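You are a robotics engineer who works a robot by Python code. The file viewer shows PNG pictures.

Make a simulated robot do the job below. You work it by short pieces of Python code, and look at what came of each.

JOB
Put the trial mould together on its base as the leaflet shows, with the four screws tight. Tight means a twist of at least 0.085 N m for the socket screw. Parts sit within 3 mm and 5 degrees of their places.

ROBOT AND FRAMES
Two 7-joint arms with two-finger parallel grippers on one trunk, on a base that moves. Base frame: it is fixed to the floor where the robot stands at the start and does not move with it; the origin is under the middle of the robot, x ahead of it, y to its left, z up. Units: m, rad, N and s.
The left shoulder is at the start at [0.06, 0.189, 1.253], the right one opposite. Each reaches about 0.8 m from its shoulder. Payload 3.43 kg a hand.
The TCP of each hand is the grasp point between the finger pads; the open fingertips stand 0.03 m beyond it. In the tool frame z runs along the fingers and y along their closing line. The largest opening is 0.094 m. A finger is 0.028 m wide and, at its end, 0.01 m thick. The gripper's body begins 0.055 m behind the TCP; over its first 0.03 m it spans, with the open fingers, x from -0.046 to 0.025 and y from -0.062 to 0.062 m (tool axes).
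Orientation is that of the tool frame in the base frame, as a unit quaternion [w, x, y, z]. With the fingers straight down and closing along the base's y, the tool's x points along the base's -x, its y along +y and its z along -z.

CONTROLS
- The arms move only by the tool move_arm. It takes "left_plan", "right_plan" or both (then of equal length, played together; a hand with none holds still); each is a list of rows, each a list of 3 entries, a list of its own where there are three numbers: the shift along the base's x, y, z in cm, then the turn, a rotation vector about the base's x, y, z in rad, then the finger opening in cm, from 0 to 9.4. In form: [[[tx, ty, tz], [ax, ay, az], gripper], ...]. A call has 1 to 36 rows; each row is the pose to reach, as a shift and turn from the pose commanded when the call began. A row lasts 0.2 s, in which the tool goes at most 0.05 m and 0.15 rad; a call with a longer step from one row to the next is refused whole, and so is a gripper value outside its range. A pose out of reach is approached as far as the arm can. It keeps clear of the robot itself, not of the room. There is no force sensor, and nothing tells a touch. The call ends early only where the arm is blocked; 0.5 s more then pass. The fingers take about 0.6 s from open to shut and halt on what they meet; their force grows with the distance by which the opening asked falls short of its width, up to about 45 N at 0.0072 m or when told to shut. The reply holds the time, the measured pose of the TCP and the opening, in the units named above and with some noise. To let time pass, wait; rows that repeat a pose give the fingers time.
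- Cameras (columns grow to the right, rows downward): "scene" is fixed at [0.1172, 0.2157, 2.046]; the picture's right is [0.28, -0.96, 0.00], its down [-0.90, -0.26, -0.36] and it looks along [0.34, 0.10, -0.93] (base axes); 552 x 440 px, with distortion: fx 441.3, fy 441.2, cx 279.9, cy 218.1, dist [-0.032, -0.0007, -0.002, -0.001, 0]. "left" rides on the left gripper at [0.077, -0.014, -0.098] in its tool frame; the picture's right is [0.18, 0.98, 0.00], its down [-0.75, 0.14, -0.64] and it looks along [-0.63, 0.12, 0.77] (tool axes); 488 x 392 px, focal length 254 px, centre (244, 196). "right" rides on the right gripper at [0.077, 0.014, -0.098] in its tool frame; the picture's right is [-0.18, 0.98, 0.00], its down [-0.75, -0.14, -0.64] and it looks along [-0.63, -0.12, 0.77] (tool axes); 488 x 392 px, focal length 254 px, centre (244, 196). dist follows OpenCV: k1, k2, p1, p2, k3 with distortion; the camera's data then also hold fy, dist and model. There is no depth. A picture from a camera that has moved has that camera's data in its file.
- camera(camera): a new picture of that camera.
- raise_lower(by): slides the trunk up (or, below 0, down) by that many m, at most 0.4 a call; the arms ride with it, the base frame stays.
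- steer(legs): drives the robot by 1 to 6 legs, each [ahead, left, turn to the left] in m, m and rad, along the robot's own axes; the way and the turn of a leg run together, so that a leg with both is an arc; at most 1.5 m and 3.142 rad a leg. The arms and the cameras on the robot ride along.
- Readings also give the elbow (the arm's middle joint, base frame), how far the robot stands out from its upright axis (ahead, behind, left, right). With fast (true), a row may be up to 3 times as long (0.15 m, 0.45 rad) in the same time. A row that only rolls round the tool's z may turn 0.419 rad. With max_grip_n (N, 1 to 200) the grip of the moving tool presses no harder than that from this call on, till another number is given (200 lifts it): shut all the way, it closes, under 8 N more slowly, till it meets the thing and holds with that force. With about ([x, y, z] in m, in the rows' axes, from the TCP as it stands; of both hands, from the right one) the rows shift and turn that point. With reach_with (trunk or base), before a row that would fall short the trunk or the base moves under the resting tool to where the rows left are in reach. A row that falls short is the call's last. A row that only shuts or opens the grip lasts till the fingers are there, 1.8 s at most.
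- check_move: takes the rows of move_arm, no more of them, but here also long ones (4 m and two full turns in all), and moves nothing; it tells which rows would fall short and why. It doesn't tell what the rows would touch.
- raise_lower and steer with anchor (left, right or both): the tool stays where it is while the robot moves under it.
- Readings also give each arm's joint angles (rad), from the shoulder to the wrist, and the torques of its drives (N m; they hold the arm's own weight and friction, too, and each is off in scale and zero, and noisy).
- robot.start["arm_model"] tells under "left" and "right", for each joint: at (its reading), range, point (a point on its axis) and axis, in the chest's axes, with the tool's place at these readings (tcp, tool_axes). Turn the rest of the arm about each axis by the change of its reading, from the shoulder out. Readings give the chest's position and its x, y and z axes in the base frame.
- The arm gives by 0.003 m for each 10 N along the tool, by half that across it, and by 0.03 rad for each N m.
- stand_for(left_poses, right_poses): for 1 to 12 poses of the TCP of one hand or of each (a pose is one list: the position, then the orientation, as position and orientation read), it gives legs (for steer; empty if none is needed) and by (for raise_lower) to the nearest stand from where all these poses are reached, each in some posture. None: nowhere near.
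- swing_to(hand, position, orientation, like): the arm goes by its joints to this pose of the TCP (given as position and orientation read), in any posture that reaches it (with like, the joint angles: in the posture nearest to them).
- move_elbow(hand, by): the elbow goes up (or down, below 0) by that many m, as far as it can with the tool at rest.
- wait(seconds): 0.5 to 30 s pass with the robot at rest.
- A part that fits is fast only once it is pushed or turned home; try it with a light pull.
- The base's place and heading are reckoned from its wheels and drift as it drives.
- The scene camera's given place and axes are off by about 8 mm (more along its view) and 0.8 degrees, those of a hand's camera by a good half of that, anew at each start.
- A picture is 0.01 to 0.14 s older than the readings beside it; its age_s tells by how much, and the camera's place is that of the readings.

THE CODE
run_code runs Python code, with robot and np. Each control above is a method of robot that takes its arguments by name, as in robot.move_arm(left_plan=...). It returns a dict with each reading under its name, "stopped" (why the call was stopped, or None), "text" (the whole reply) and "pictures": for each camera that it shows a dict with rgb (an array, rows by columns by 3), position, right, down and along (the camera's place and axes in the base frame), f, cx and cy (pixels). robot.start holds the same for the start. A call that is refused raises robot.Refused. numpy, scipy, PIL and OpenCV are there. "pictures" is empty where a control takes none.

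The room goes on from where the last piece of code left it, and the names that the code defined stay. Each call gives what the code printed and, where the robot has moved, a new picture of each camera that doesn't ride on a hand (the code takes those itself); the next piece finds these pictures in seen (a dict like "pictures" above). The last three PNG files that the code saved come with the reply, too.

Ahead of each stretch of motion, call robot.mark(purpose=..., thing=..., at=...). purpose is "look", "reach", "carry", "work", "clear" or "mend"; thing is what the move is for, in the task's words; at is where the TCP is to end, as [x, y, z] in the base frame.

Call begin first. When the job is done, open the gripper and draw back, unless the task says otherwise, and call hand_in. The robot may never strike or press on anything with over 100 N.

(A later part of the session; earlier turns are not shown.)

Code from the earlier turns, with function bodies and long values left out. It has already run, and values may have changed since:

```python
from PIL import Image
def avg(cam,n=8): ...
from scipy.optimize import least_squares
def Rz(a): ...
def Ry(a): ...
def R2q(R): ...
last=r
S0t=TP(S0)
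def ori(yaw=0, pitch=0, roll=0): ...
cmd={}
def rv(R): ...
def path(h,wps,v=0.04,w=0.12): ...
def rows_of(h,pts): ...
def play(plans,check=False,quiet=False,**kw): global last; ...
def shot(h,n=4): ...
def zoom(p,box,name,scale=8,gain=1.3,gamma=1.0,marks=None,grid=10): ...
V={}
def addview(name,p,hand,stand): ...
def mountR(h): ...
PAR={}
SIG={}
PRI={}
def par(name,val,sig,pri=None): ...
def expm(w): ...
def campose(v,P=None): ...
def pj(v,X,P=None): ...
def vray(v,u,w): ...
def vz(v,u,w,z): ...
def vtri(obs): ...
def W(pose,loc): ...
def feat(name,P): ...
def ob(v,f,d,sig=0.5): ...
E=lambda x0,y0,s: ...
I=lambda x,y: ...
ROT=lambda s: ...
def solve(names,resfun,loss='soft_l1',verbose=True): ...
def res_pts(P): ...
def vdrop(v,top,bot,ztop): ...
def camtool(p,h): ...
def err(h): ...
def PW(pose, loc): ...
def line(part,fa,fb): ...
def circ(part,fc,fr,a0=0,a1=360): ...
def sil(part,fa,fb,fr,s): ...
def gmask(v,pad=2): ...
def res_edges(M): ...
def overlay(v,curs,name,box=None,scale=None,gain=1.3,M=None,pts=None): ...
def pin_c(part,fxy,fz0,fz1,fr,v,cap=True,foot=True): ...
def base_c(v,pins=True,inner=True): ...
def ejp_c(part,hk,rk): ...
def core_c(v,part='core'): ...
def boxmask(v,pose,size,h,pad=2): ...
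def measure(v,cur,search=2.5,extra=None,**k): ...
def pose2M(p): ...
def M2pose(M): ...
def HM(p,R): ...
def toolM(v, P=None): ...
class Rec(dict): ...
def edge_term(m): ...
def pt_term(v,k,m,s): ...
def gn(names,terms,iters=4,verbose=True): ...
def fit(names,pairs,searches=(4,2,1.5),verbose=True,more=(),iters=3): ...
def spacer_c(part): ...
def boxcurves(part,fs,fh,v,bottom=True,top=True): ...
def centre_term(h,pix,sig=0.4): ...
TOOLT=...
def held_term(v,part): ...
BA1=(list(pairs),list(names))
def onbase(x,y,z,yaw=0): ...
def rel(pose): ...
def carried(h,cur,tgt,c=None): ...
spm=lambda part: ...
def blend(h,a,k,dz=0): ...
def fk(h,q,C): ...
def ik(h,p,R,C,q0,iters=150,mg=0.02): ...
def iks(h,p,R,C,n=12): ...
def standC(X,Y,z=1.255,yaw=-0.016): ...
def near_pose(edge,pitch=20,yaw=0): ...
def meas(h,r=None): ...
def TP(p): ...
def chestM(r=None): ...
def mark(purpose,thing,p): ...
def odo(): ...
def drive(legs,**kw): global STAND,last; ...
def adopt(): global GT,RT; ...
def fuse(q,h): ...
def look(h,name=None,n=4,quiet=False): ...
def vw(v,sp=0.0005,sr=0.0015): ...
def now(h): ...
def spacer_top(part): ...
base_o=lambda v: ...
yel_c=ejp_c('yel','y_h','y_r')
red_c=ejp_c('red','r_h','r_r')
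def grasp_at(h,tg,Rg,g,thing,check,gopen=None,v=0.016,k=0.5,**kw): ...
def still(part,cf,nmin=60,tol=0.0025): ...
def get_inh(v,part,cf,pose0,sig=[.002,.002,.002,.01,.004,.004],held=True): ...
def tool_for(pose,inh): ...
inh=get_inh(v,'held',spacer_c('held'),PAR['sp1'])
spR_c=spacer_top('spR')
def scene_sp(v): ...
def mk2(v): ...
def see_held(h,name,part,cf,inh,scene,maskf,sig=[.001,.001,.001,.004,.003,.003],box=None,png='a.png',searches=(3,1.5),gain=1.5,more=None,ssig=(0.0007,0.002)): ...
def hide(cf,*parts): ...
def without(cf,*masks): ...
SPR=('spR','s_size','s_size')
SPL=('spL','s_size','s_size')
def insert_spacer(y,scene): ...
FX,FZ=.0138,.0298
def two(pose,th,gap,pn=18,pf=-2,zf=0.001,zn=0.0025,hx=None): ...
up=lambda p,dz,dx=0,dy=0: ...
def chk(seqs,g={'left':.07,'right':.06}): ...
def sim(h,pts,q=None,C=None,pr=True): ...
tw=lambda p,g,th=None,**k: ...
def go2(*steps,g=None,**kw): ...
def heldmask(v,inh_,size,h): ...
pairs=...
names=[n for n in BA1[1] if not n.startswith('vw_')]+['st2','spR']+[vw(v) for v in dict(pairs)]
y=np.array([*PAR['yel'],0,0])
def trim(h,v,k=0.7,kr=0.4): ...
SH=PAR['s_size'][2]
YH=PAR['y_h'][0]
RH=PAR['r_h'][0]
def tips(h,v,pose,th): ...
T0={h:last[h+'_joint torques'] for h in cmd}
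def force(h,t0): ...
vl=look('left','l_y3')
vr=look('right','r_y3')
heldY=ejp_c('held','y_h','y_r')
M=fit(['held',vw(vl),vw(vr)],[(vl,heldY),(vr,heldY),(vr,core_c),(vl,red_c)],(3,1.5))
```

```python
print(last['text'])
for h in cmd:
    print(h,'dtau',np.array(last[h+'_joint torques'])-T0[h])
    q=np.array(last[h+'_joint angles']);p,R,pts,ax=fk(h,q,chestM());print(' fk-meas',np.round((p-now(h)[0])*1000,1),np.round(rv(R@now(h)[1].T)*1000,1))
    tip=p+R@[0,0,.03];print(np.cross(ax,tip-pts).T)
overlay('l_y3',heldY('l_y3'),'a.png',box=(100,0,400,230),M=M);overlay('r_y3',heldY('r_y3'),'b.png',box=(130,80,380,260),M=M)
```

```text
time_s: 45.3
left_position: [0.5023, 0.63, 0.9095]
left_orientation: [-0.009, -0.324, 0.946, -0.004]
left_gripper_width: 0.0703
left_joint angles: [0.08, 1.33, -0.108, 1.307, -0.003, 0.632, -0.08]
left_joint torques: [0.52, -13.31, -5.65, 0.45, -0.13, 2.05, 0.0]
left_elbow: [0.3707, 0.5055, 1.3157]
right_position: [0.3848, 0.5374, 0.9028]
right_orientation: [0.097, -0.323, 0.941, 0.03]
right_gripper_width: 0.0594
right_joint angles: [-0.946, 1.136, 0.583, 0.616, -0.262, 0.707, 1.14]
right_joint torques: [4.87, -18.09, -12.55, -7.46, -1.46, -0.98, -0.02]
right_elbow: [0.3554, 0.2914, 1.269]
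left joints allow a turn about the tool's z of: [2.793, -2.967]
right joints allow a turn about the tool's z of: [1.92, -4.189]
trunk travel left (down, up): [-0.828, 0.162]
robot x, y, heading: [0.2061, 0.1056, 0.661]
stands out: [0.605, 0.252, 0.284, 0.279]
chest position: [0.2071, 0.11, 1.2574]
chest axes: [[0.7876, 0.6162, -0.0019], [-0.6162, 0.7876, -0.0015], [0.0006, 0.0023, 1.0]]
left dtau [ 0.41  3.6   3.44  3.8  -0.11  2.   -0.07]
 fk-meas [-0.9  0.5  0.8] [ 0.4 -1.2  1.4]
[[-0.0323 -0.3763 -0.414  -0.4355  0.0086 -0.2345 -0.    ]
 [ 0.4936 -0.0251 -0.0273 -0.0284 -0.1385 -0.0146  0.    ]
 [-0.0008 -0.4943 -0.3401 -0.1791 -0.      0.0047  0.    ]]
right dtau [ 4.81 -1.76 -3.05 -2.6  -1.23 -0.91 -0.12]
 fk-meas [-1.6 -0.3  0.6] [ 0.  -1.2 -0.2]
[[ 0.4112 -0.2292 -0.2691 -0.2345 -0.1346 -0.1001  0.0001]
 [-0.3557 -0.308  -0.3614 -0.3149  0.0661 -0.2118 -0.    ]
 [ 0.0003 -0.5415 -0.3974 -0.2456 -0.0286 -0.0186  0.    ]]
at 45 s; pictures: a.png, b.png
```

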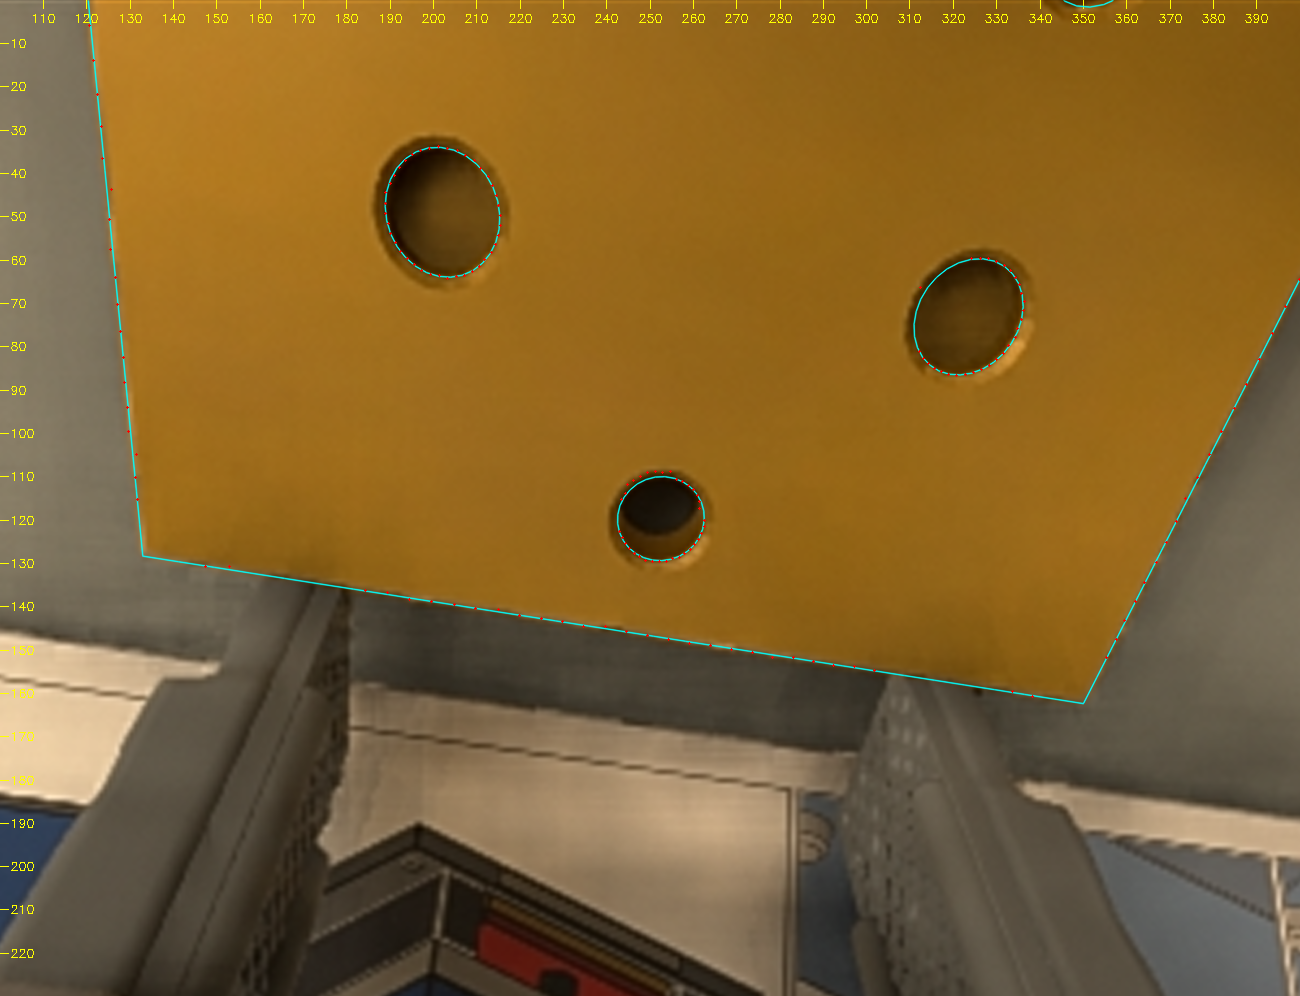

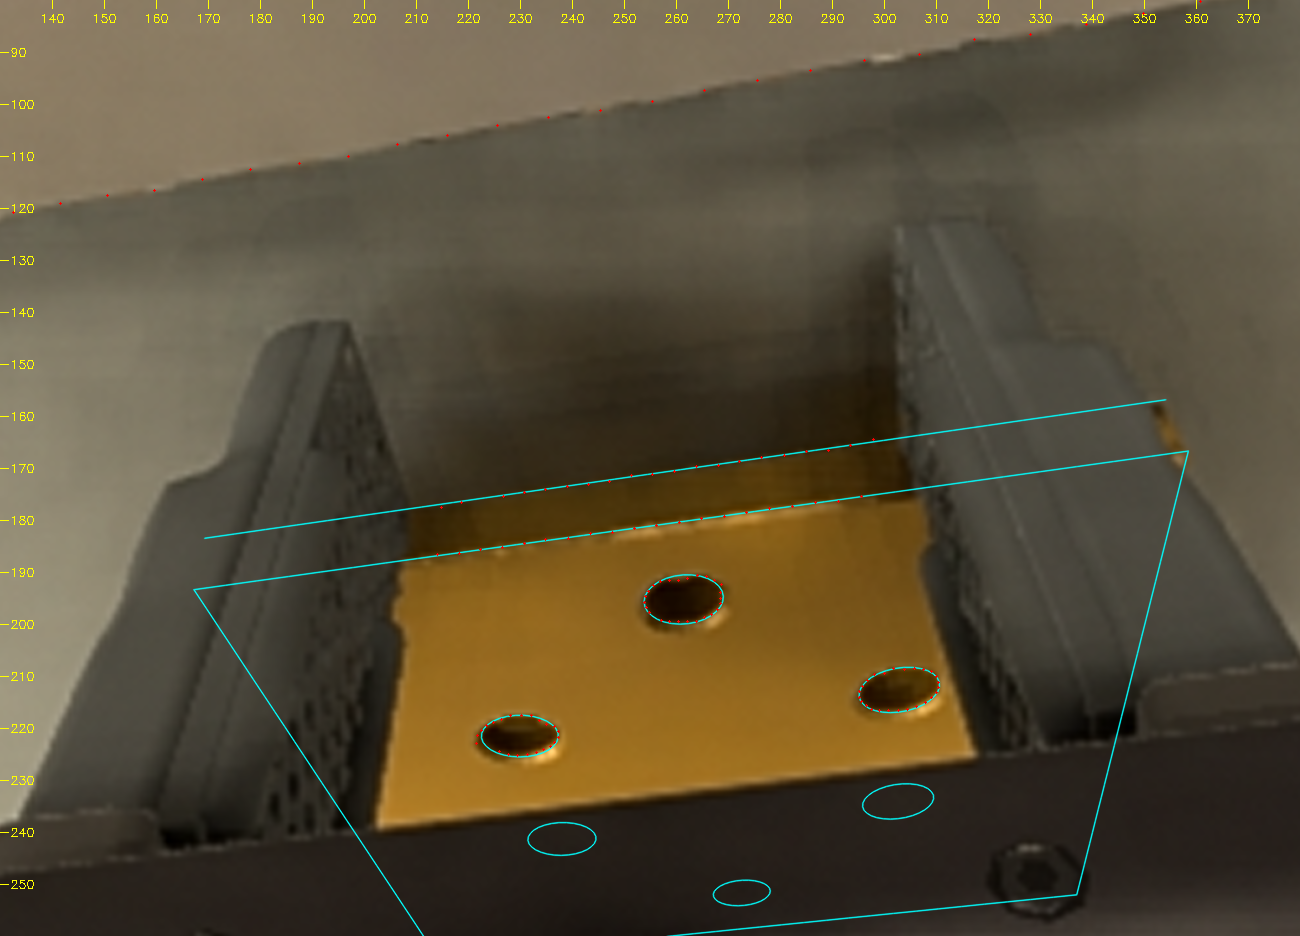

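```python
def comp(h,q,K,adm):
    p,R,pts,ax=fk(h,q,chestM());J=np.vstack([np.cross(ax,p-pts).T,ax.T]);Cj=J@np.diag(1/np.array([K[0],K[1],K[1],K[1],K[2],K[2],K[2]]))@J.T
    Ca=np.zeros((6,6));Ca[:3,:3]=R@np.diag([.00015,.00015,.0003])@R.T;Ca[3:,3:]=np.eye(3)*.03
    return Cj+adm*Ca,R
def wrench(R,F,h): 
    r=R@np.array([FX if h=='left' else -FX,0,FZ]);return np.r_[F,np.cross(r,F)]
D={}
for h,a,b in [('left','l_y2','l_y3'),('right','r_y2','r_y3')]:
    A=toolM(b);D[h]=np.r_[A[:3,3]-cmd[h][0],rv(A[:3,:3]@cmd[h][1].T)-0.6*rv(toolM(a)[:3,:3]@V[a]['cmd'][1].T)];print(h,np.round(D[h]*1000,1))
for adm in (0,1):
    def f(x):
        out=[]
        for h,F in [('left',[9.2,0,0]),('right',[-10,0,0])]:
            Cm,R=comp(h,np.array(last[h+'_joint angles']),np.exp(x),adm);out.append((Cm@wrench(R,np.array(F,float),h)-D[h])/([.0005]*3+[.003]*3))
        return np.concatenate(out)
    s=least_squares(f,np.log([1500,1500,300]),bounds=(3,10));print(adm,np.exp(s.x),np.round(s.fun,1),s.cost)
```

```text
left [  3.5  -0.8   2.   -0.1 -14.3   0.7]
right [-4.2 -1.3 -1.4 -4.5  7.9 -2.9]
0 [1169.4481 1959.1127  227.6148] [ 1.2  1.9 -0.3  0.3 -0.3 -0.2  1.6  1.8 -0.6  0.1 -0.1  0.5] 5.9556967338070645
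1 [2157.363  1824.7043 1753.9266] [ 0.9  1.8  0.1  0.2 -0.4 -0.3  1.6  1.4  0.2  0.4  1.   1.3] 5.965291050634381
at 45 s; pictures: none, as the robot has not moved
```

```python
def Cof(h,q):
    a,R=comp(h,q,[1170,1960,228],0);b,R=comp(h,q,[2157,1825,1750],1);return (a+b)/2,R
def loaded(steps,Ns,wt=1.6):
    """feed the arms' give forward for a squeeze N along the plate"""
    out=[{} for s in steps]
    for h in steps[0]:
        qs=sim(h,[s[h] for s in steps],pr=False)
        for o,s,q,N in zip(out,steps,qs,Ns):
            Cm,R=Cof(h,q);d=Cm@wrench(R,Rz(PAR['base'][3])@np.array([N if h=='left' else -N,0,-wt*(N>5)]),h)
            o[h]=dict(p=s[h]['p']-d[:3],R=expm(-d[3:])@s[h]['R'])
    return out
def see2(pose,cf,th,statics,sig=[.003,.003,.004,.02,.03,.04],searches=(6,3,1.5),png=True,ssig=(0.0005,0.0015)):
    vl=look('left');vr=look('right');par('held',pose,sig);prs=[(vl,cf),(vr,cf)]
    for j,s in enumerate(searches):
        prs=[(vl,cf),(vr,cf)]
        for v in (vl,vr):
            m=boxmask(v,PAR['held'],PAR['y_size'],th,pad=3);prs+=[(v,without(c,m)) for c in statics]
        M=fit(['held',vw(vl,*ssig),vw(vr,*ssig)],prs,(s,),verbose=False)
    print('  plate',np.round(PAR['held']*1000,1),'on base',rel(PAR['held']));print('  tips',tips('left',vl,PAR['held'],th),tips('right',vr,PAR['held'],th))
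    print('  corr',np.round(PAR['vw_'+vl]*1000,1),np.round(PAR['vw_'+vr]*1000,1),'res',np.round(np.median(np.abs(np.concatenate([edge_term(m)[0](PAR) for m in M])))*.3,2))
    if png:
        overlay(vl,[m['cur'] for m in M if m['v']==vl],'a.png',box=(0,0,488,260),M=M);overlay(vr,[m['cur'] for m in M if m['v']==vr],'b.png',box=(0,0,488,260),M=M)
    return vl,vr
ZF,ZN=0.003,0.001
tw2=lambda p,th=None:tw(p,0,th,zf=ZF,zn=ZN)
st=loaded([tw2(y),tw2(up(y,.006))],[22,22]);print(st)
mark('carry','yellow plate',tw2(onbase(0,0,YH))['left']['p'])
go2((st[0],2),(st[1],2))
vl,vr=see2(up(y,.005),heldY,YH,[core_c,red_c]);print({h:force(h,T0[h]) for h in cmd})
```

```text
[{'left': {'p': array([0.7766, 0.1756, 0.9045]), 'R': array([[-0.9973,  0.0164, -0.071 ],
       [ 0.0165,  0.9999, -0.0005],
       [ 0.071 , -0.0017, -0.9975]])}, 'right': {'p': array([0.6432, 0.1794, 0.9075]), 'R': array([[-0.9734,  0.0164,  0.2286],
       [ 0.0181,  0.9998,  0.0051],
       [-0.2285,  0.0091, -0.9735]])}}, {'left': {'p': array([0.7766, 0.1756, 0.9105]), 'R': array([[-0.9973,  0.0164, -0.0709],
       [ 0.0165,  0.9999, -0.0005],
       [ 0.0709, -0.0017, -0.9975]])}, 'right': {'p': array([0.6431, 0.1794, 0.9134]), 'R': array([[-0.9734,  0.0164,  0.2287],
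       [ 0.018 ,  0.9998,  0.0051],
       [-0.2285,  0.009 , -0.9735]])}}]
t 46.4 left p=[0.7859 0.1757 0.9141] err_mm=[9.3 0.1 3.6] rot_mrad=[  0. -41.  -3.] w=0.0703
t 46.4 right p=[0.6353 0.1765 0.9098] err_mm=[-7.9 -2.9 -3.7] rot_mrad=[-10.  26.  -2.] w=0.0594
l32 tool [0.7857 0.175  0.9138] err_mm [ 9.05 -0.64  3.3 ] rot_mrad [ -0.4 -40.3  -2.2]
r33 tool [0.6352 0.1773 0.9095] err_mm [-7.91 -2.07 -3.89] rot_mrad [-8.6 25.3 -1.6]
  plate [713.  177.  886.4 -17.7  -0.8  23. ] on base [109.6  279.81  10.53  -1.09  -1.21  23.03]
  tips [[-0.1, -38.5, 7.9], [-0.0, 37.8, 7.9]] [[0.3, -34.1, 4.1], [0.2, 31.3, 4.3]]
  corr [-0.1  0.2 -0.1  0.8 -0.  -0.2] [-0.4 -0.4 -0.   1.5 -2.  -1.6] res 0.19
{'left': array([-22.8,   0.3,   0.9]), 'right': array([23.1, -0. ,  2. ])}
at 46 s; pictures: scene, a.png, b.png
```

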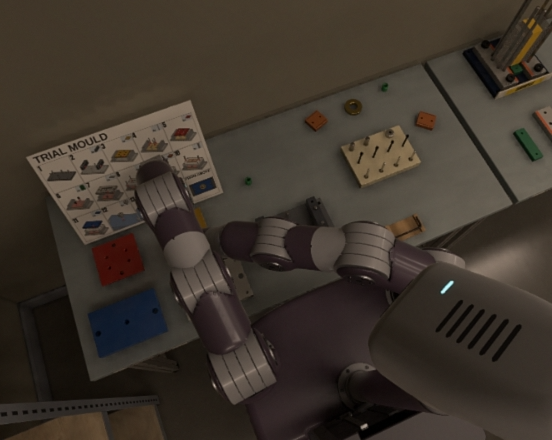

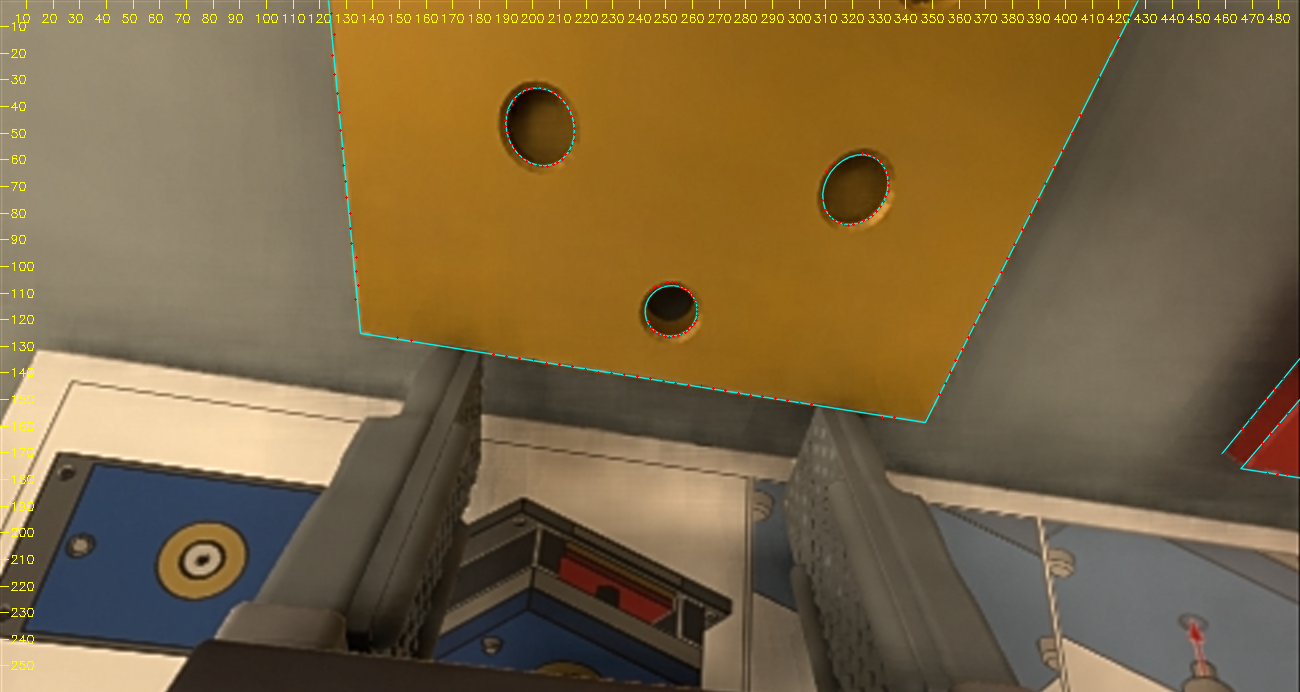

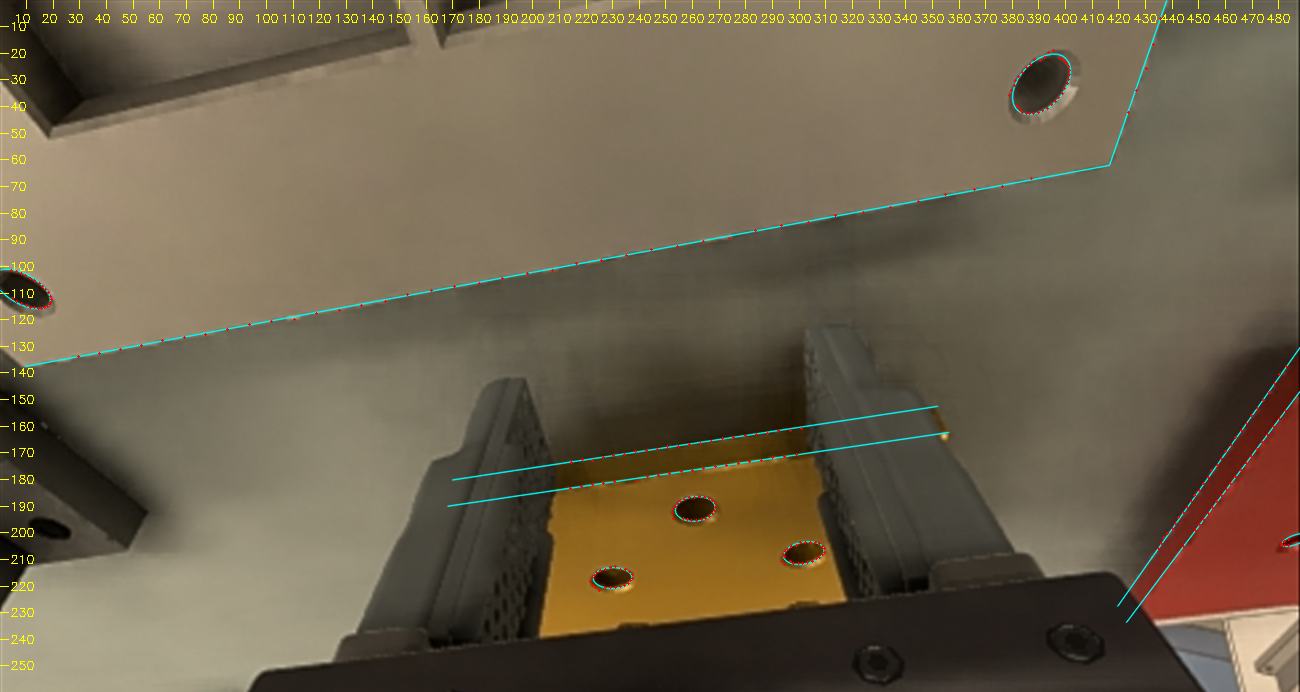

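```python
Tup={h:np.array(last[h+'_joint torques']) for h in cmd};print(Tup)
st=loaded([tw(y,0,zf=-0.003,zn=-0.001)],[22],wt=0)
mark('mend','yellow plate',st[0]['left']['p'])
go2((st[0],3))
vl,vr=see2(y,heldY,YH,[core_c,red_c],png=False);print({h:force(h,T0[h]) for h in cmd})
Tdn={h:np.array(last[h+'_joint torques']) for h in cmd};print(Tdn);print({h:force(h,Tup[h]) for h in cmd})
```

```text
{'left': array([ 1.07, -8.74, -0.36,  6.59, -0.22,  5.36,  0.08]), 'right': array([  9.7 , -22.51, -16.66, -10.72,  -3.22,  -2.41,   0.1 ])}
t 47.4 left p=[0.7855 0.175  0.9031] err_mm=[ 9.4 -0.6  5.2] rot_mrad=[  0. -42.  -1.] w=0.0703
t 47.4 right p=[0.6347 0.1779 0.9068] err_mm=[-8.2 -1.2  2. ] rot_mrad=[ 5. 15. -4.] w=0.0594
l34 tool [0.7852 0.175  0.9035] err_mm [ 9.05 -0.63  5.57] rot_mrad [  0.4 -42.4  -1.6]
r35 tool [0.6353 0.1788 0.9062] err_mm [-7.59 -0.36  1.44] rot_mrad [ 4.4 15.7 -2.6]
  plate [713.  177.  885.  -16.9  -1.    4.2] on base [109.7  279.72   9.14  -0.32  -1.1    4.14]
  tips [[-0.1, -39.0, -2.0], [-0.1, 37.3, -2.0]] [[0.2, -32.2, 3.3], [-0.0, 33.2, 4.2]]
  corr [ 0.3 -0.3  0.1  0.3 -0.  -0.6] [-0.1 -0.2  0.4 -0.2 -0.4 -1.3] res 0.18
{'left': array([-25.3,   1. ,  -1.4]), 'right': array([25.9, -0.6, -9.5])}
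{'left': array([ 1.5 , -6.22,  1.95,  7.65, -0.32,  6.03,  0.01]), 'right': array([ 11.22, -16.83, -12.43,  -8.42,  -3.18,  -2.24,  -0.1 ])}
{'left': array([-2.5,  0.7, -2.8]), 'right': array([  2.7,  -0.8, -11.3])}
at 47 s; pictures: scene
```

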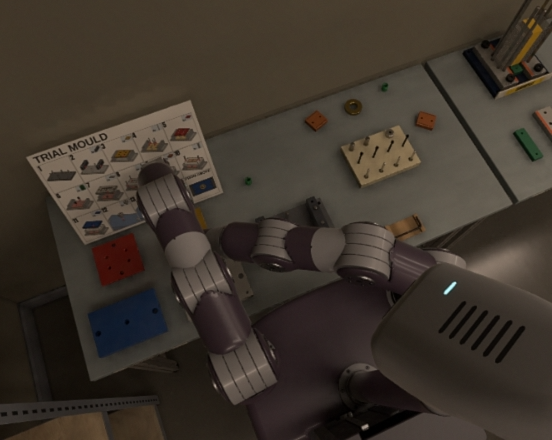

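```python
mark('mend','yellow plate',tw(y,.003)['left']['p'])
go2((tw(y,{'left':.0015,'right':.003},zf=-0.001,zn=0.004),3))
vl,vr=see2(y,heldY,YH,[core_c,red_c],png=False);print({h:force(h,T0[h]) for h in cmd})
def padpose(pose,th,h,beta,w,gap=0,below=0.002,dy=0,hx=None,yaw=None):
    """one pad bears on the plate's lower edge (left hand: far edge, right hand: near edge), the other finger hangs over the plate"""
    s=1 if h=='left' else -1;hx=hx or PAR['y_size'][0];yaw=yaw if yaw is not None else -90*s
    R=Ry(s*np.radians(beta))@ori(yaw);sy=np.sign((R[:,1])[0])*s
    p=np.array([s*(hx+gap),dy,-th])-R@np.array([0,sy*w/2,FZ-below/np.cos(np.radians(beta))]);N=pose2M(pose)@HM(p,R);return dict(p=N[:3,3],R=N[:3,:3])
def segd(a,b,c,d):
    t=np.linspace(0,1,12)[:,None];A=a+t*(b-a);Bb=c+t*(d-c);return np.linalg.norm(A[:,None]-Bb[None],axis=2).min()
def armclear(ql,qr,C):
    Ls=[]
    for h,q in(('left',ql),('right',qr)):
        p,R,pts,ax=fk(h,q,C);Ls.append([pts[2],pts[3],pts[4],pts[5],pts[6]])
    return min(segd(Ls[0][i],Ls[0][i+1],Ls[1][j],Ls[1][j+1]) for i in range(4) for j in range(4))
def ikpref(h,s,C):
    out=iks(h,s['p'],s['R'],C,1);return out[0] if out else None
red=np.array([*PAR['red'],0,0])
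sites={'yel':(y,YH),'yelUp':(up(y,.07),YH),'mouldUp':(onbase(0,0,.08),YH),'mould':(onbase(0,0,YH+.004),YH),'red':(red,RH),'redUp':(up(red,.08),RH)}
print('present clearance',armclear(np.array(last['left_joint angles']),np.array(last['right_joint angles']),chestM()))
for X,Y,hd in [(.23,-.047,0),(.27,-.047,0),(.24,.0,-20),(.24,.05,-30),(.24,.12,-30),(.24,.2,-30),(.24,.28,-30)]:
    C=standC(X,Y,yaw=np.radians(hd));print('stand',X,Y,hd)
    for k,(po,th) in sites.items():
        ql=ikpref('left',padpose(po,th,'left',16,.045),C);qr=ikpref('right',padpose(po,th,'right',22,.036),C)
        if ql is not None and qr is not None: print('  ',k,np.round(ql,2),np.round(qr,2),round(armclear(ql,qr,C),3))
        else: print('  ',k,ql is not None,qr is not None)
```

```text
t 48.5 left p=[0.7885 0.1754 0.9054] err_mm=[ 1.1 -0.3  0.8] rot_mrad=[-3.  2. -1.] w=0.0703
t 48.5 right p=[0.6331 0.1778 0.9056] err_mm=[ 0.6 -0.4 -1. ] rot_mrad=[-1. -4. -5.] w=0.0594
l36 tool [0.7876 0.1754 0.9051] err_mm [ 0.21 -0.27  0.49] rot_mrad [-2.2  1.8 -1.1]
r37 tool [0.6326 0.1777 0.9056] err_mm [ 0.06 -0.55 -0.96] rot_mrad [-2.  -3.9 -3.9]
  plate [712.7 176.9 884.7 -17.2  -2.6   1.3] on base [109.4  279.71   8.88  -0.64  -2.62   1.29]
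  tips [[1.9, -38.2, -0.2], [1.9, 38.1, -0.2]] [[2.7, -33.6, 3.8], [2.5, 31.8, 3.9]]
  corr [-0.1  0.   0.   0.3  0.2 -0.4] [-0.3 -0.5  0.5  1.1 -1.5  0.3] res 0.18
{'left': array([-0.1, -0.4,  0.4]), 'right': array([-0.3,  0.2,  0.5])}
present clearance 0.10550985868870891
stand 0.23 -0.047 0
   yel False True
   yelUp False True
   mouldUp [-0.54  0.87  0.42  1.18  0.17  0.92 -1.18] [-0.65 -0.29  1.58  1.56 -1.62  0.23  0.67] 0.163
   mould [-0.54  1.04  0.44  1.07  0.19  0.84 -1.19] [-0.65  0.02  1.64  1.35 -2.21  0.29  1.28] 0.14
   red False False
   redUp False False
stand 0.27 -0.047 0
   yel [ 0.07  1.09  0.42  1.02 -0.03  0.9  -1.64] [-1.02  1.08  0.5   0.92 -0.67  0.54  0.03] 0.103
   yelUp [ 0.07  0.99  0.21  1.28 -0.03  0.94 -1.64] [-1.02  0.91  0.45  1.08 -0.62  0.59 -0.04] 0.087
   mouldUp [-0.58  0.75  0.5   1.32  0.21  0.81 -1.17] [-0.77 -0.29  1.51  1.74 -1.91  0.28  1.1 ] 0.159
   mould [-0.58  0.93  0.54  1.2   0.22  0.73 -1.19] [-0.77 -0.01  1.63  1.49 -2.31  0.36  1.52] 0.137
   red False False
   redUp False False
stand 0.24 0.0 -20
   yel [ 0.39  0.96  0.53  1.13 -0.02  0.8  -1.61] [-1.16  1.21  0.41  0.76 -0.54  0.57 -0.31] 0.136
   yelUp [ 0.39  0.78  0.5   1.26 -0.02  0.88 -1.61] [-1.16  1.03  0.37  0.94 -0.51  0.6  -0.35] 0.109
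   mouldUp [-0.3   0.7   0.54  1.38  0.24  0.76 -1.13] [-0.74 -0.26  1.64  1.36 -1.26  0.16  0.06] 0.183
   mould [-0.3   0.88  0.58  1.25  0.27  0.67 -1.16] [-0.74  0.4   1.13  1.59  0.42 -0.37 -1.58] 0.15
   red True False
   redUp False False
stand 0.24 0.05 -30
   yel [ 0.5   0.88  0.61  1.22  0.    0.72 -1.57] [-1.22  1.13  0.51  0.77 -0.54  0.49 -0.41] 0.146
   yelUp [ 0.5   0.69  0.57  1.35  0.    0.81 -1.57] [-1.22  0.95  0.46  0.96 -0.5   0.53 -0.46] 0.115
   mouldUp [-0.22  0.69  0.55  1.39  0.27  0.74 -1.07] [-0.68  0.22  1.02  1.72  0.32 -0.21 -1.72] 0.182
   mould [-0.22  0.87  0.59  1.26  0.3   0.66 -1.11] [-0.68  0.51  0.98  1.64  0.18 -0.37 -1.58] 0.164
   red True False
   redUp True False
stand 0.24 0.12 -30
   yel [ 0.34  0.9   0.58  1.21  0.07  0.73 -1.46] [-1.1   0.94  0.7   0.91 -0.68  0.34 -0.37] 0.147
   yelUp [ 0.34  0.72  0.54  1.33  0.06  0.82 -1.45] [-1.1   0.79  0.58  1.14 -0.6   0.37 -0.44] 0.128
   mouldUp [-0.32  0.86  0.43  1.19  0.27  0.87 -0.94] [-0.43  0.28  0.93  1.8  -0.12 -0.25 -1.53] 0.183
   mould [-0.32  1.04  0.45  1.08  0.29  0.8  -0.97] [-0.43  0.51  0.97  1.65 -0.08 -0.38 -1.57] 0.17
   red True False
   redUp True False
stand 0.24 0.2 -30
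   yel [ 0.17  0.98  0.51  1.13  0.13  0.79 -1.34] [-0.94  0.76  0.92  0.95 -0.79  0.22 -0.39] 0.159
   yelUp [ 0.17  0.8   0.48  1.26  0.12  0.87 -1.32] [-0.94  0.64  0.71  1.26 -0.71  0.24 -0.47] 0.148
   mouldUp False True
   mould False True
   red [ 0.62  0.89  0.6   1.19 -0.05  0.73 -1.64] [-1.28  1.34  0.32  0.6  -0.44  0.65 -0.47] 0.156
   redUp [ 0.62  0.68  0.56  1.34 -0.04  0.84 -1.65] [-1.28  1.11  0.32  0.79 -0.42  0.69 -0.5 ] 0.111
stand 0.24 0.28 -30
   yel [ 0.02  1.1   0.4   1.    0.17  0.89 -1.2 ] [-0.76  0.64  1.1   0.93 -0.73  0.14 -0.61] 0.172
   yelUp [ 0.02  0.98  0.26  1.22  0.16  0.94 -1.19] [-0.76  0.55  0.8   1.32 -0.73  0.14 -0.62] 0.164
   mouldUp False True
   mould False False
   red [ 0.43  0.9   0.59  1.21  0.03  0.73 -1.52] [-1.16  1.06  0.57  0.85 -0.59  0.42 -0.4 ] 0.145
   redUp [ 0.43  0.69  0.55  1.35  0.03  0.83 -1.52] [-1.16  0.87  0.48  1.07 -0.53  0.47 -0.47] 0.117
at 48 s; pictures: scene
```

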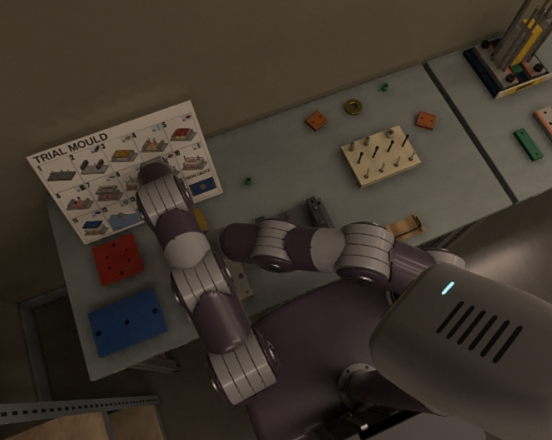

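```python
def flat(C): return HM([C[0,3],C[1,3],0],Rz(np.arctan2(C[1,0],C[0,0])))
def equiv(seq,X,Y,hd):
    D=flat(chestM())@np.linalg.inv(HM([X,Y,0],Rz(np.radians(hd))))
    return [{h:(lambda N:dict(p=N[:3,3],R=N[:3,:3]))(D@HM(s[h]['p'],s[h]['R'])) for h in s} for s in seq]
BF,WF,BN,WN=16,.045,22,.036
def pp(po,th,gap=0,bf=None,bn=None,below=0.002):
    g=gap if isinstance(gap,dict) else {'left':gap,'right':gap}
    return {'left':padpose(po,th,'left',bf or BF,WF,g['left'],below),'right':padpose(po,th,'right',bn or BN,WN,g['right'],below)}
def carry_seq(po,th,gp,zend,zc=.075,**k):
    a=up(po,.03);b=onbase(0,0,zc);out=[pp(po,th,gp,**k),pp(a,th,gp,**k)]
    for s in np.linspace(.125,1,8):
        q=a*(1-s)+b*s;q[2]=a[2]+(b[2]-a[2])*min(1,s/.375);out.append(pp(q,th,gp,**k))
    return out+[pp(onbase(0,0,z),th,gp,**k) for z in np.linspace(zc,zend,5)[1:]]
pl,pr_=cmd['left'][0],cmd['right'][0]
pre=[{'left':dict(p=pl+[0,0,.05],R=cmd['left'][1]),'right':dict(p=pr_+[-.02,-.02,.05],R=cmd['right'][1])},
     {'left':dict(p=pl+[-.03,0,.06],R=ori(-45)),'right':dict(p=pr_+[-.06,-.06,.05],R=Ry(-.25)@ori(45))},
     {'left':dict(p=pl+[-.05,0,.06],R=Ry(.1)@ori(-90)),'right':dict(p=pr_+[-.06,-.06,.05],R=Ry(-.3)@ori(90))}]
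G2={'left':WF,'right':WN}
for st_ in [(.27,-.047,0),(.26,-.035,-10),(.25,-.03,-15),(.24,-.03,-15),(.25,-.06,-20)]:
    seq=[pp(up(y,.03),YH,{'left':.003,'right':.01})]+carry_seq(y,YH,-.004,YH+.004)
    print(st_);chk(pre+equiv(seq,*st_),G2)
    C=standC(st_[0],st_[1],yaw=np.radians(st_[2]));q=ikpref('right',seq[0]['right'],C);qq=[]
    for s in seq: q,e=ik('right',s['right']['p'],s['right']['R'],C,q);qq.append(q)
    print(np.round(np.array(qq)[[2,6,8,10,12,14]],2))
```

```text
(0.27, -0.047, 0)
every row is in reach
[[-1.01  1.    0.49  0.98 -0.64  0.56 -0.01]
 [-0.94  0.32  1.05  1.4  -1.15  0.34  0.47]
 [-0.87 -0.03  1.4   1.48 -1.4   0.3   0.67]
 [-0.75 -0.29  1.55  1.7  -1.9   0.28  1.07]
 [-0.75 -0.19  1.64  1.57 -2.08  0.3   1.26]
 [-0.75 -0.01  1.64  1.47 -2.29  0.35  1.49]]
(0.26, -0.035, -10)
every row is in reach
[[-1.11  1.09  0.43  0.87 -0.57  0.6  -0.17]
 [-1.01  0.4   0.99  1.33 -1.05  0.33  0.27]
 [-0.92  0.06  1.34  1.39 -1.32  0.27  0.46]
 [-0.78 -0.29  1.62  1.5  -1.6   0.22  0.62]
 [-0.78 -0.14  1.64  1.42 -1.97  0.24  1.  ]
 [-0.78  0.03  1.64  1.34 -2.23  0.28  1.27]]
(0.25, -0.03, -15)
every row is in reach
[[-1.15  1.16  0.38  0.8  -0.52  0.63 -0.27]
 [-1.04  0.46  0.94  1.29 -0.99  0.32  0.14]
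 [-0.94  0.13  1.28  1.34 -1.26  0.25  0.33]
 [-0.8  -0.23  1.6   1.41 -1.47  0.2   0.41]
 [-0.8  -0.1   1.64  1.32 -1.81  0.2   0.77]
 [-0.8   0.06  1.64  1.24 -2.12  0.23  1.08]]
(0.24, -0.03, -15)
every row is in reach
[[-1.13  1.2   0.33  0.78 -0.5   0.65 -0.3 ]
 [-1.02  0.5   0.89  1.29 -0.97  0.32  0.11]
 [-0.92  0.18  1.24  1.34 -1.25  0.25  0.31]
 [-0.78 -0.18  1.57  1.4  -1.46  0.19  0.39]
 [-0.78 -0.08  1.64  1.28 -1.71  0.19  0.65]
 [-0.78  0.08  1.64  1.19 -2.04  0.21  0.98]]
(0.25, -0.06, -20)
right hand would fall short: row 5 (row 5: the arm would meet the robot's body; short by 0.009 m and 0.0 rad; another posture of the arm reaches the last pose; with reach_with the robot looks for a place from which the rows are in reach)
[[-1.25  1.38  0.21  0.56 -0.43  0.79 -0.39]
 [-1.15  0.58  0.84  1.19 -0.82  0.38 -0.01]
 [-1.06  0.28  1.15  1.29 -1.09  0.28  0.2 ]
 [-0.94 -0.06  1.48  1.35 -1.32  0.22  0.32]
 [-0.94 -0.01  1.62  1.18 -1.38  0.22  0.38]
 [-0.95  0.12  1.64  1.08 -1.63  0.22  0.63]]
at 48 s; pictures: scene
```

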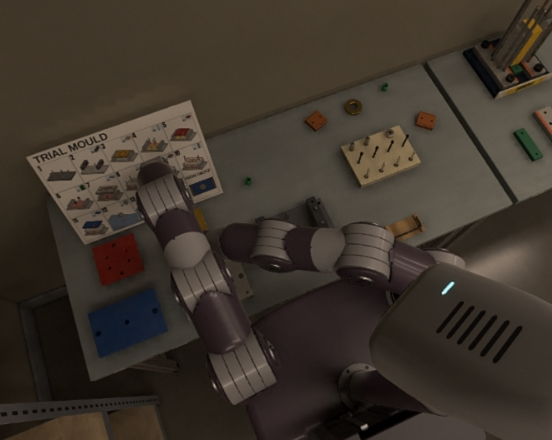

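```python
SA=(.26,-.035,-10)
for gp in (-.007,-.010,-.014):
    print(gp);chk(pre+equiv([pp(up(y,.03),YH,{'left':.003,'right':.01})]+carry_seq(y,YH,gp,YH+.004),*SA),G2)
hov=pp(up(y,.05),YH,{'left':-.015,'right':.02});eq=equiv([hov],*SA)[0];print(hov,eq)
mid={'left':dict(p=(pl+eq['left']['p'])/2+[0,0,.03],R=ori(-40)),'right':dict(p=(pr_+eq['right']['p'])/2+[-.03,-.03,.03],R=Ry(-.28)@ori(48))}
first={'left':dict(p=pl+[0,0,.035],R=cmd['left'][1]),'right':dict(p=pr_+[-.008,0,.035],R=cmd['right'][1])}
st=[(first,2),(mid,6),(eq,6)]
pl_={h:path(h,[dict(**s[h],n=n,g=G2[h]) for s,n in st]) for h in cmd}
print(robot.check_move(**{h+'_plan':rows_of(h,pl_[h]) for h in pl_})['text'])
def leg(X,Y,hd):
    C=flat(chestM());D=np.linalg.inv(C)@HM([X,Y,0],Rz(np.radians(hd)));th=np.arctan2(D[1,0],D[0,0]);d=Rz(-th/2)@D[:3,3]/np.sinc(th/2/np.pi);return [d[0],d[1],th]
print(leg(*SA))
```

```text
-0.007
every row is in reach
-0.01
every row is in reach
-0.014
every row is in reach
{'left': {'p': array([0.7421, 0.1764, 0.9592]), 'R': array([[ 0.0165,  0.9611, -0.2756],
       [ 0.9999, -0.0159,  0.0046],
       [ 0.    , -0.2756, -0.9613]])}, 'right': {'p': array([0.6415, 0.1781, 0.9587]), 'R': array([[-0.0165, -0.9271,  0.3746],
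       [-0.9999,  0.0153, -0.0062],
       [-0.    , -0.3746, -0.9272]])}} {'left': {'p': array([0.6724, 0.2409, 0.9592]), 'R': array([[-0.1422,  0.9515, -0.2728],
       [ 0.9898,  0.1367, -0.0392],
       [ 0.    , -0.2756, -0.9613]])}, 'right': {'p': array([0.5729, 0.2266, 0.9587]), 'R': array([[ 0.1422, -0.9178,  0.3708],
       [-0.9898, -0.1319,  0.0533],
       [-0.    , -0.3746, -0.9272]])}}
every row is in reach
[np.float64(0.029057340077447237), np.float64(0.01212882368416099), np.float64(-0.15922276000748625)]
at 48 s; pictures: scene
```

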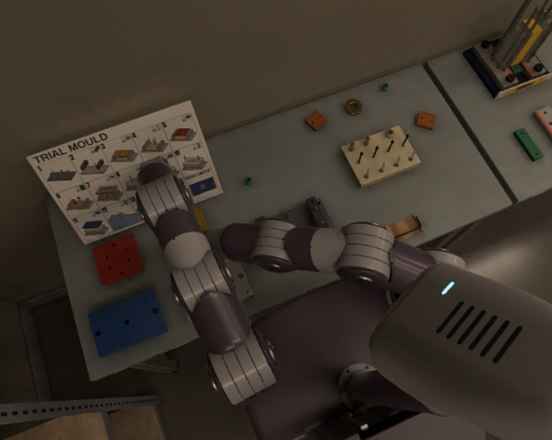

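```python
mark('mend','yellow plate',pp(y,YH)['left']['p'])
play(pl_)
drive([leg(*SA)])
vl=look('left','l_y5');vr=look('right','r_y5');print(last['left_joint angles'],last['right_joint angles'])
overlay(vl,yel_c(vl)+base_o(vl),'a.png',box=(0,0,488,280));overlay(vr,yel_c(vr)+core_c(vr),'b.png',box=(0,0,488,280))
```

```text
STOPPED time_s: 51.6
left_position: [0.4171, 0.6164, 0.9626]
left_orientation: [-0.012, 0.116, 0.992, -0.039]
left_gripper_width: 0.045
left_joint angles: [0.204, 1.025, 0.0, 1.648, 0.042, 0.548, -1.136]
left_joint torques: [0.43, -14.23, -8.73, -3.03, 0.0, 0.22, 0.08]
left_elbow: [0.3234, 0.5114, 1.3915]
right_position: [0.3297, 0.5053, 0.9622]
right_orientation: [-0.153, 0.766, -0.624, 0.03]
right_gripper_width: 0.036
right_joint angles: [-1.096, 0.813, 0.698, 0.927, -0.496, 0.606, 0.382]
right_joint torques: [0.28, -14.55, -9.83, -5.03, -0.15, 0.09, 0.03]
right_elbow: [0.3176, 0.2678, 1.3431]
left joints allow a turn about the tool's z of: [1.745, -4.014]
right joints allow a turn about the tool's z of: [2.618, -0.175]
trunk travel left (down, up): [-0.83, 0.16]
robot x, y, heading: [0.2061, 0.1056, 0.661]
stands out: [0.545, 0.252, 0.352, 0.28]
chest position: [0.2081, 0.1102, 1.2582]
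chest axes: [[0.7876, 0.6162, -0.0016], [-0.6162, 0.7876, -0.001], [0.0007, 0.0018, 1.0]]
stopped in row 12 (left hand): the arm was blocked; the commanded pose is now the measured one
left p=[0.7109 0.2177 0.9624] err_mm=[ 38.4 -23.1   3.3] rot_mrad=[  92. -179.  512.] w=0.045
right p=[0.5731 0.1862 0.9621] err_mm=[  0.2 -40.4   3.4] rot_mrad=[ 162.   83. -589.] w=0.036
robot at [ 0.2576 -0.0367] yaw -0.17235186017800222 ['left p=[0.7745 0.1506 0.9624] err_mm=[-3.4 -0.5  0. ] rot_mrad=[2. 1. 4.] w=0.045', 'right p=[0.6333 0.1413 0.9624] err_mm=[-3.6  0.4  0.3] rot_mrad=[-3.  0.  1.] w=0.036']
l_y5 tool [0.7741 0.1506 0.9629] err_mm [-3.82 -0.43  0.52] rot_mrad [-0.3  2.3  4.2]
r_y5 tool [0.6333 0.1411 0.9615] err_mm [-3.56  0.11 -0.61] rot_mrad [-2.4  0.1  0.8]
[0.206, 1.019, 0.0, 1.649, 0.042, 0.552, -1.136] [-1.096, 0.806, 0.7, 0.93, -0.494, 0.607, 0.382]
at 55 s; pictures: scene, a.png, b.png
```

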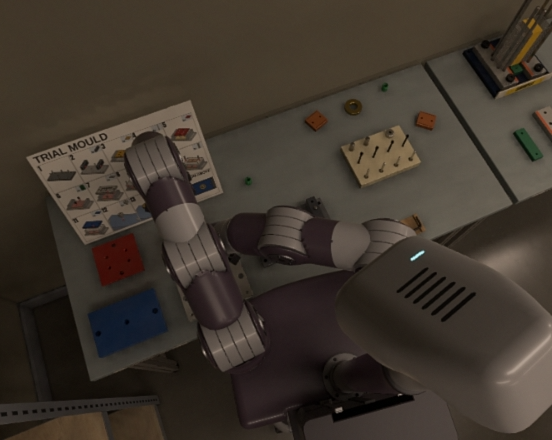

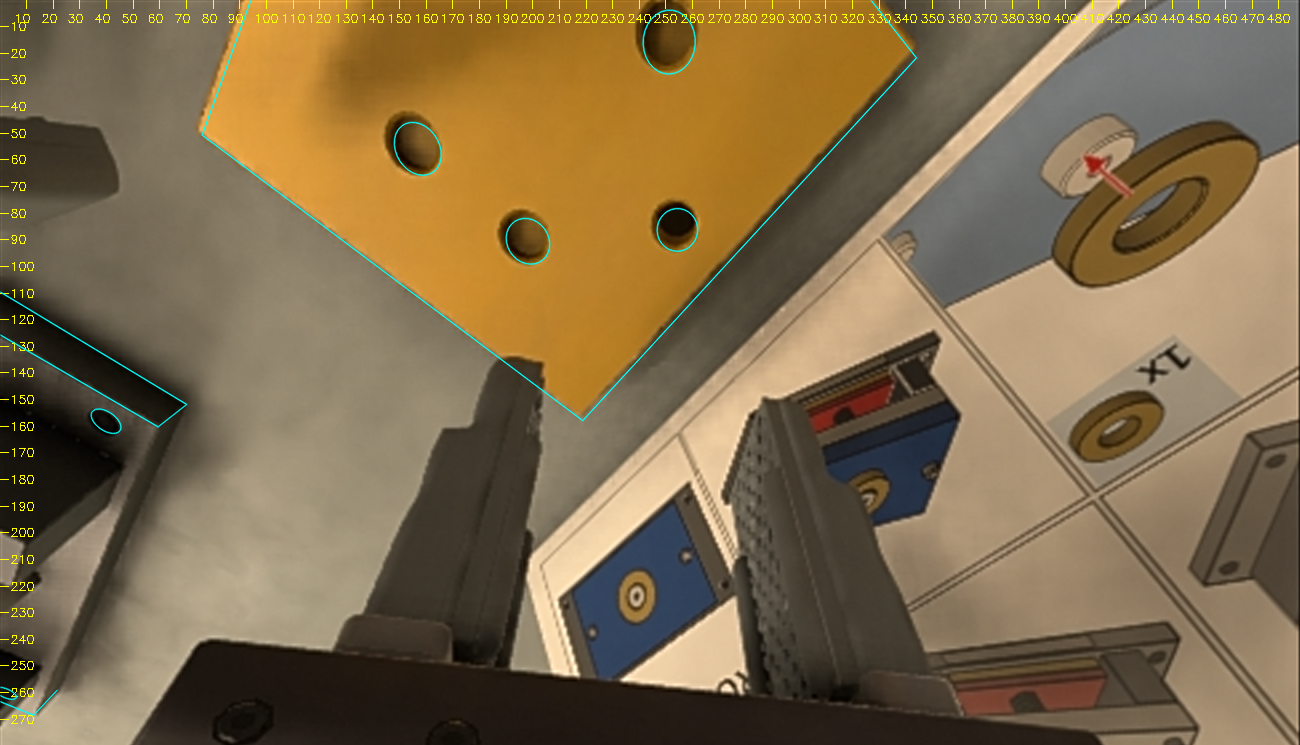

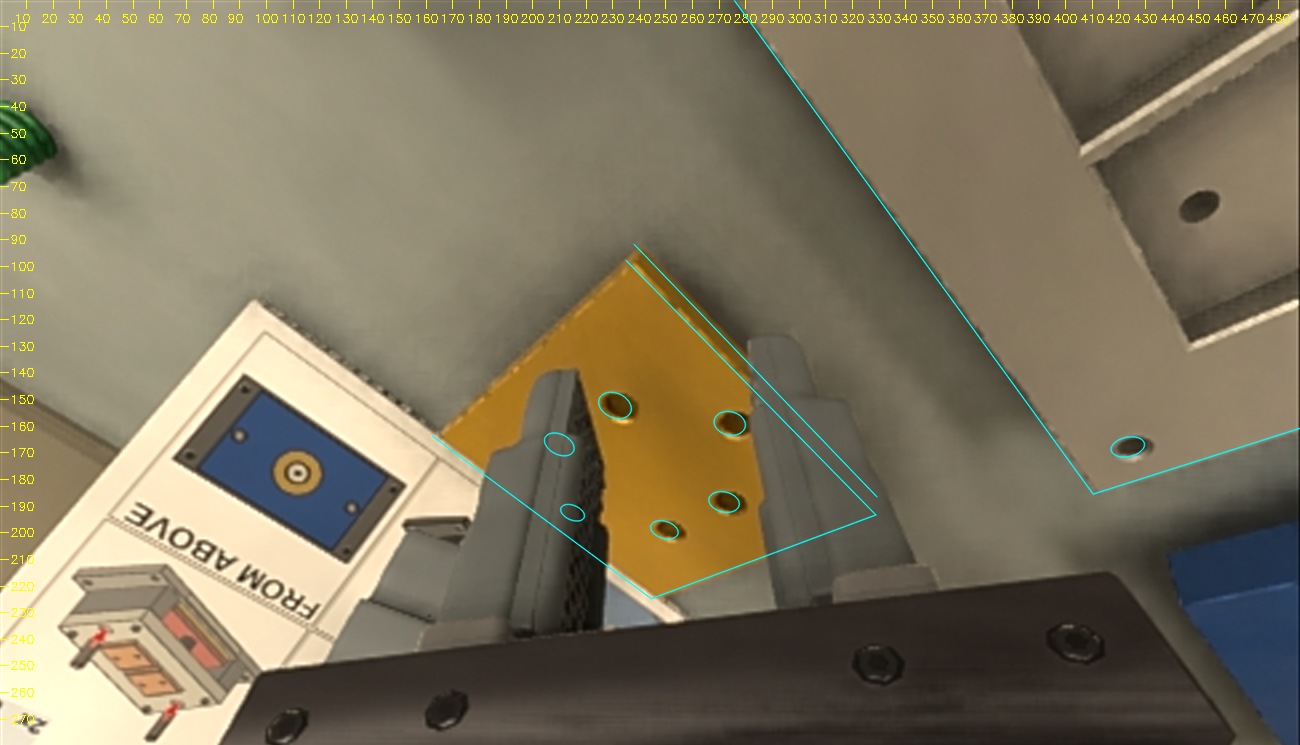

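```python
_play=play
class Halt(Exception): pass
def play(plans,*a,**k):
    r=_play(plans,*a,**k)
    if r is not None and r['stopped']: raise Halt(r['stopped'])
    return r
C=chestM();ql=np.array(last['left_joint angles']);qr=np.array(last['right_joint angles'])
print('arm axes distance',armclear(ql,qr,C));print(fk('left',ql,C)[2],fk('right',qr,C)[2],sep='\n')
Cold=standC(.2275,-.047,1.258,-.018);ql0,qr0=ql.copy(),qr.copy()
for i in range(8,14):
    ql0,_=ik('left',*pl_['left'][i][:2],Cold,ql0);qr0,_=ik('right',*pl_['right'][i][:2],Cold,qr0);print(i+1,np.round(ql0,2),np.round(qr0,2),round(armclear(ql0,qr0,Cold),3),pl_['left'][i][0],pl_['right'][i][0])
S4=TP(avg('scene',8));addview('S4',S4,'scene',0)
zoom(S4,(10,90,300,330),'a.png',4.5,2.0)
d=np.abs(S4['rgb']-S0t['rgb']).mean(2);Image.fromarray(np.clip(d*6,0,255).astype(np.uint8)).resize((1104,880)).save('b.png')
zoom(S0t,(400,280,500,385),'c.png',9,3.0)
```

```text
arm axes distance 0.10103925867228496
[[0.3472 0.1401 1.1551]
 [0.3473 0.1403 1.2551]
 [0.4823 0.1456 1.3382]
 [0.6356 0.1514 1.3918]
 [0.7059 0.1539 1.3306]
 [0.7896 0.1568 1.1669]
 [0.7843 0.1549 1.0971]]
[[ 0.2839 -0.2321  1.1557]
 [ 0.284  -0.232   1.2557]
 [ 0.3527 -0.1401  1.3654]
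 [ 0.4491 -0.0116  1.3409]
 [ 0.4986  0.0544  1.2973]
 [ 0.5701  0.1496  1.1572]
 [ 0.5915  0.1465  1.0906]]
9 [ 0.19  1.04 -0.    1.62  0.03  0.53 -1.02] [-1.09  0.81  0.71  0.92 -0.47  0.61  0.46] 0.102 [0.7204 0.2137 0.9614] [0.5727 0.1814 0.962 ]
10 [ 0.21  1.05 -0.01  1.62  0.03  0.58 -1.16] [-1.1   0.84  0.68  0.9  -0.49  0.61  0.34] 0.099 [0.7108 0.2191 0.961 ] [0.5728 0.1905 0.9613]
11 [ 0.23  1.06 -0.01  1.61  0.03  0.63 -1.3 ] [-1.11  0.87  0.65  0.89 -0.51  0.62  0.23] 0.097 [0.7012 0.2246 0.9605] [0.5728 0.1995 0.9607]
12 [ 0.24  1.06 -0.01  1.6   0.01  0.67 -1.42] [-1.13  0.9   0.62  0.88 -0.54  0.62  0.11] 0.094 [0.6916 0.23   0.9601] [0.5728 0.2085 0.96  ]
13 [ 0.25  1.07 -0.01  1.6  -0.01  0.72 -1.53] [-1.14  0.93  0.6   0.87 -0.55  0.62 -0.01] 0.092 [0.682  0.2354 0.9596] [0.5729 0.2176 0.9593]
14 [ 0.26  1.08 -0.01  1.59 -0.04  0.76 -1.64] [-1.15  0.96  0.57  0.86 -0.57  0.62 -0.14] 0.09 [0.6724 0.2409 0.9592] [0.5729 0.2266 0.9587]
at 55 s; pictures: a.png, b.png, c.png
```

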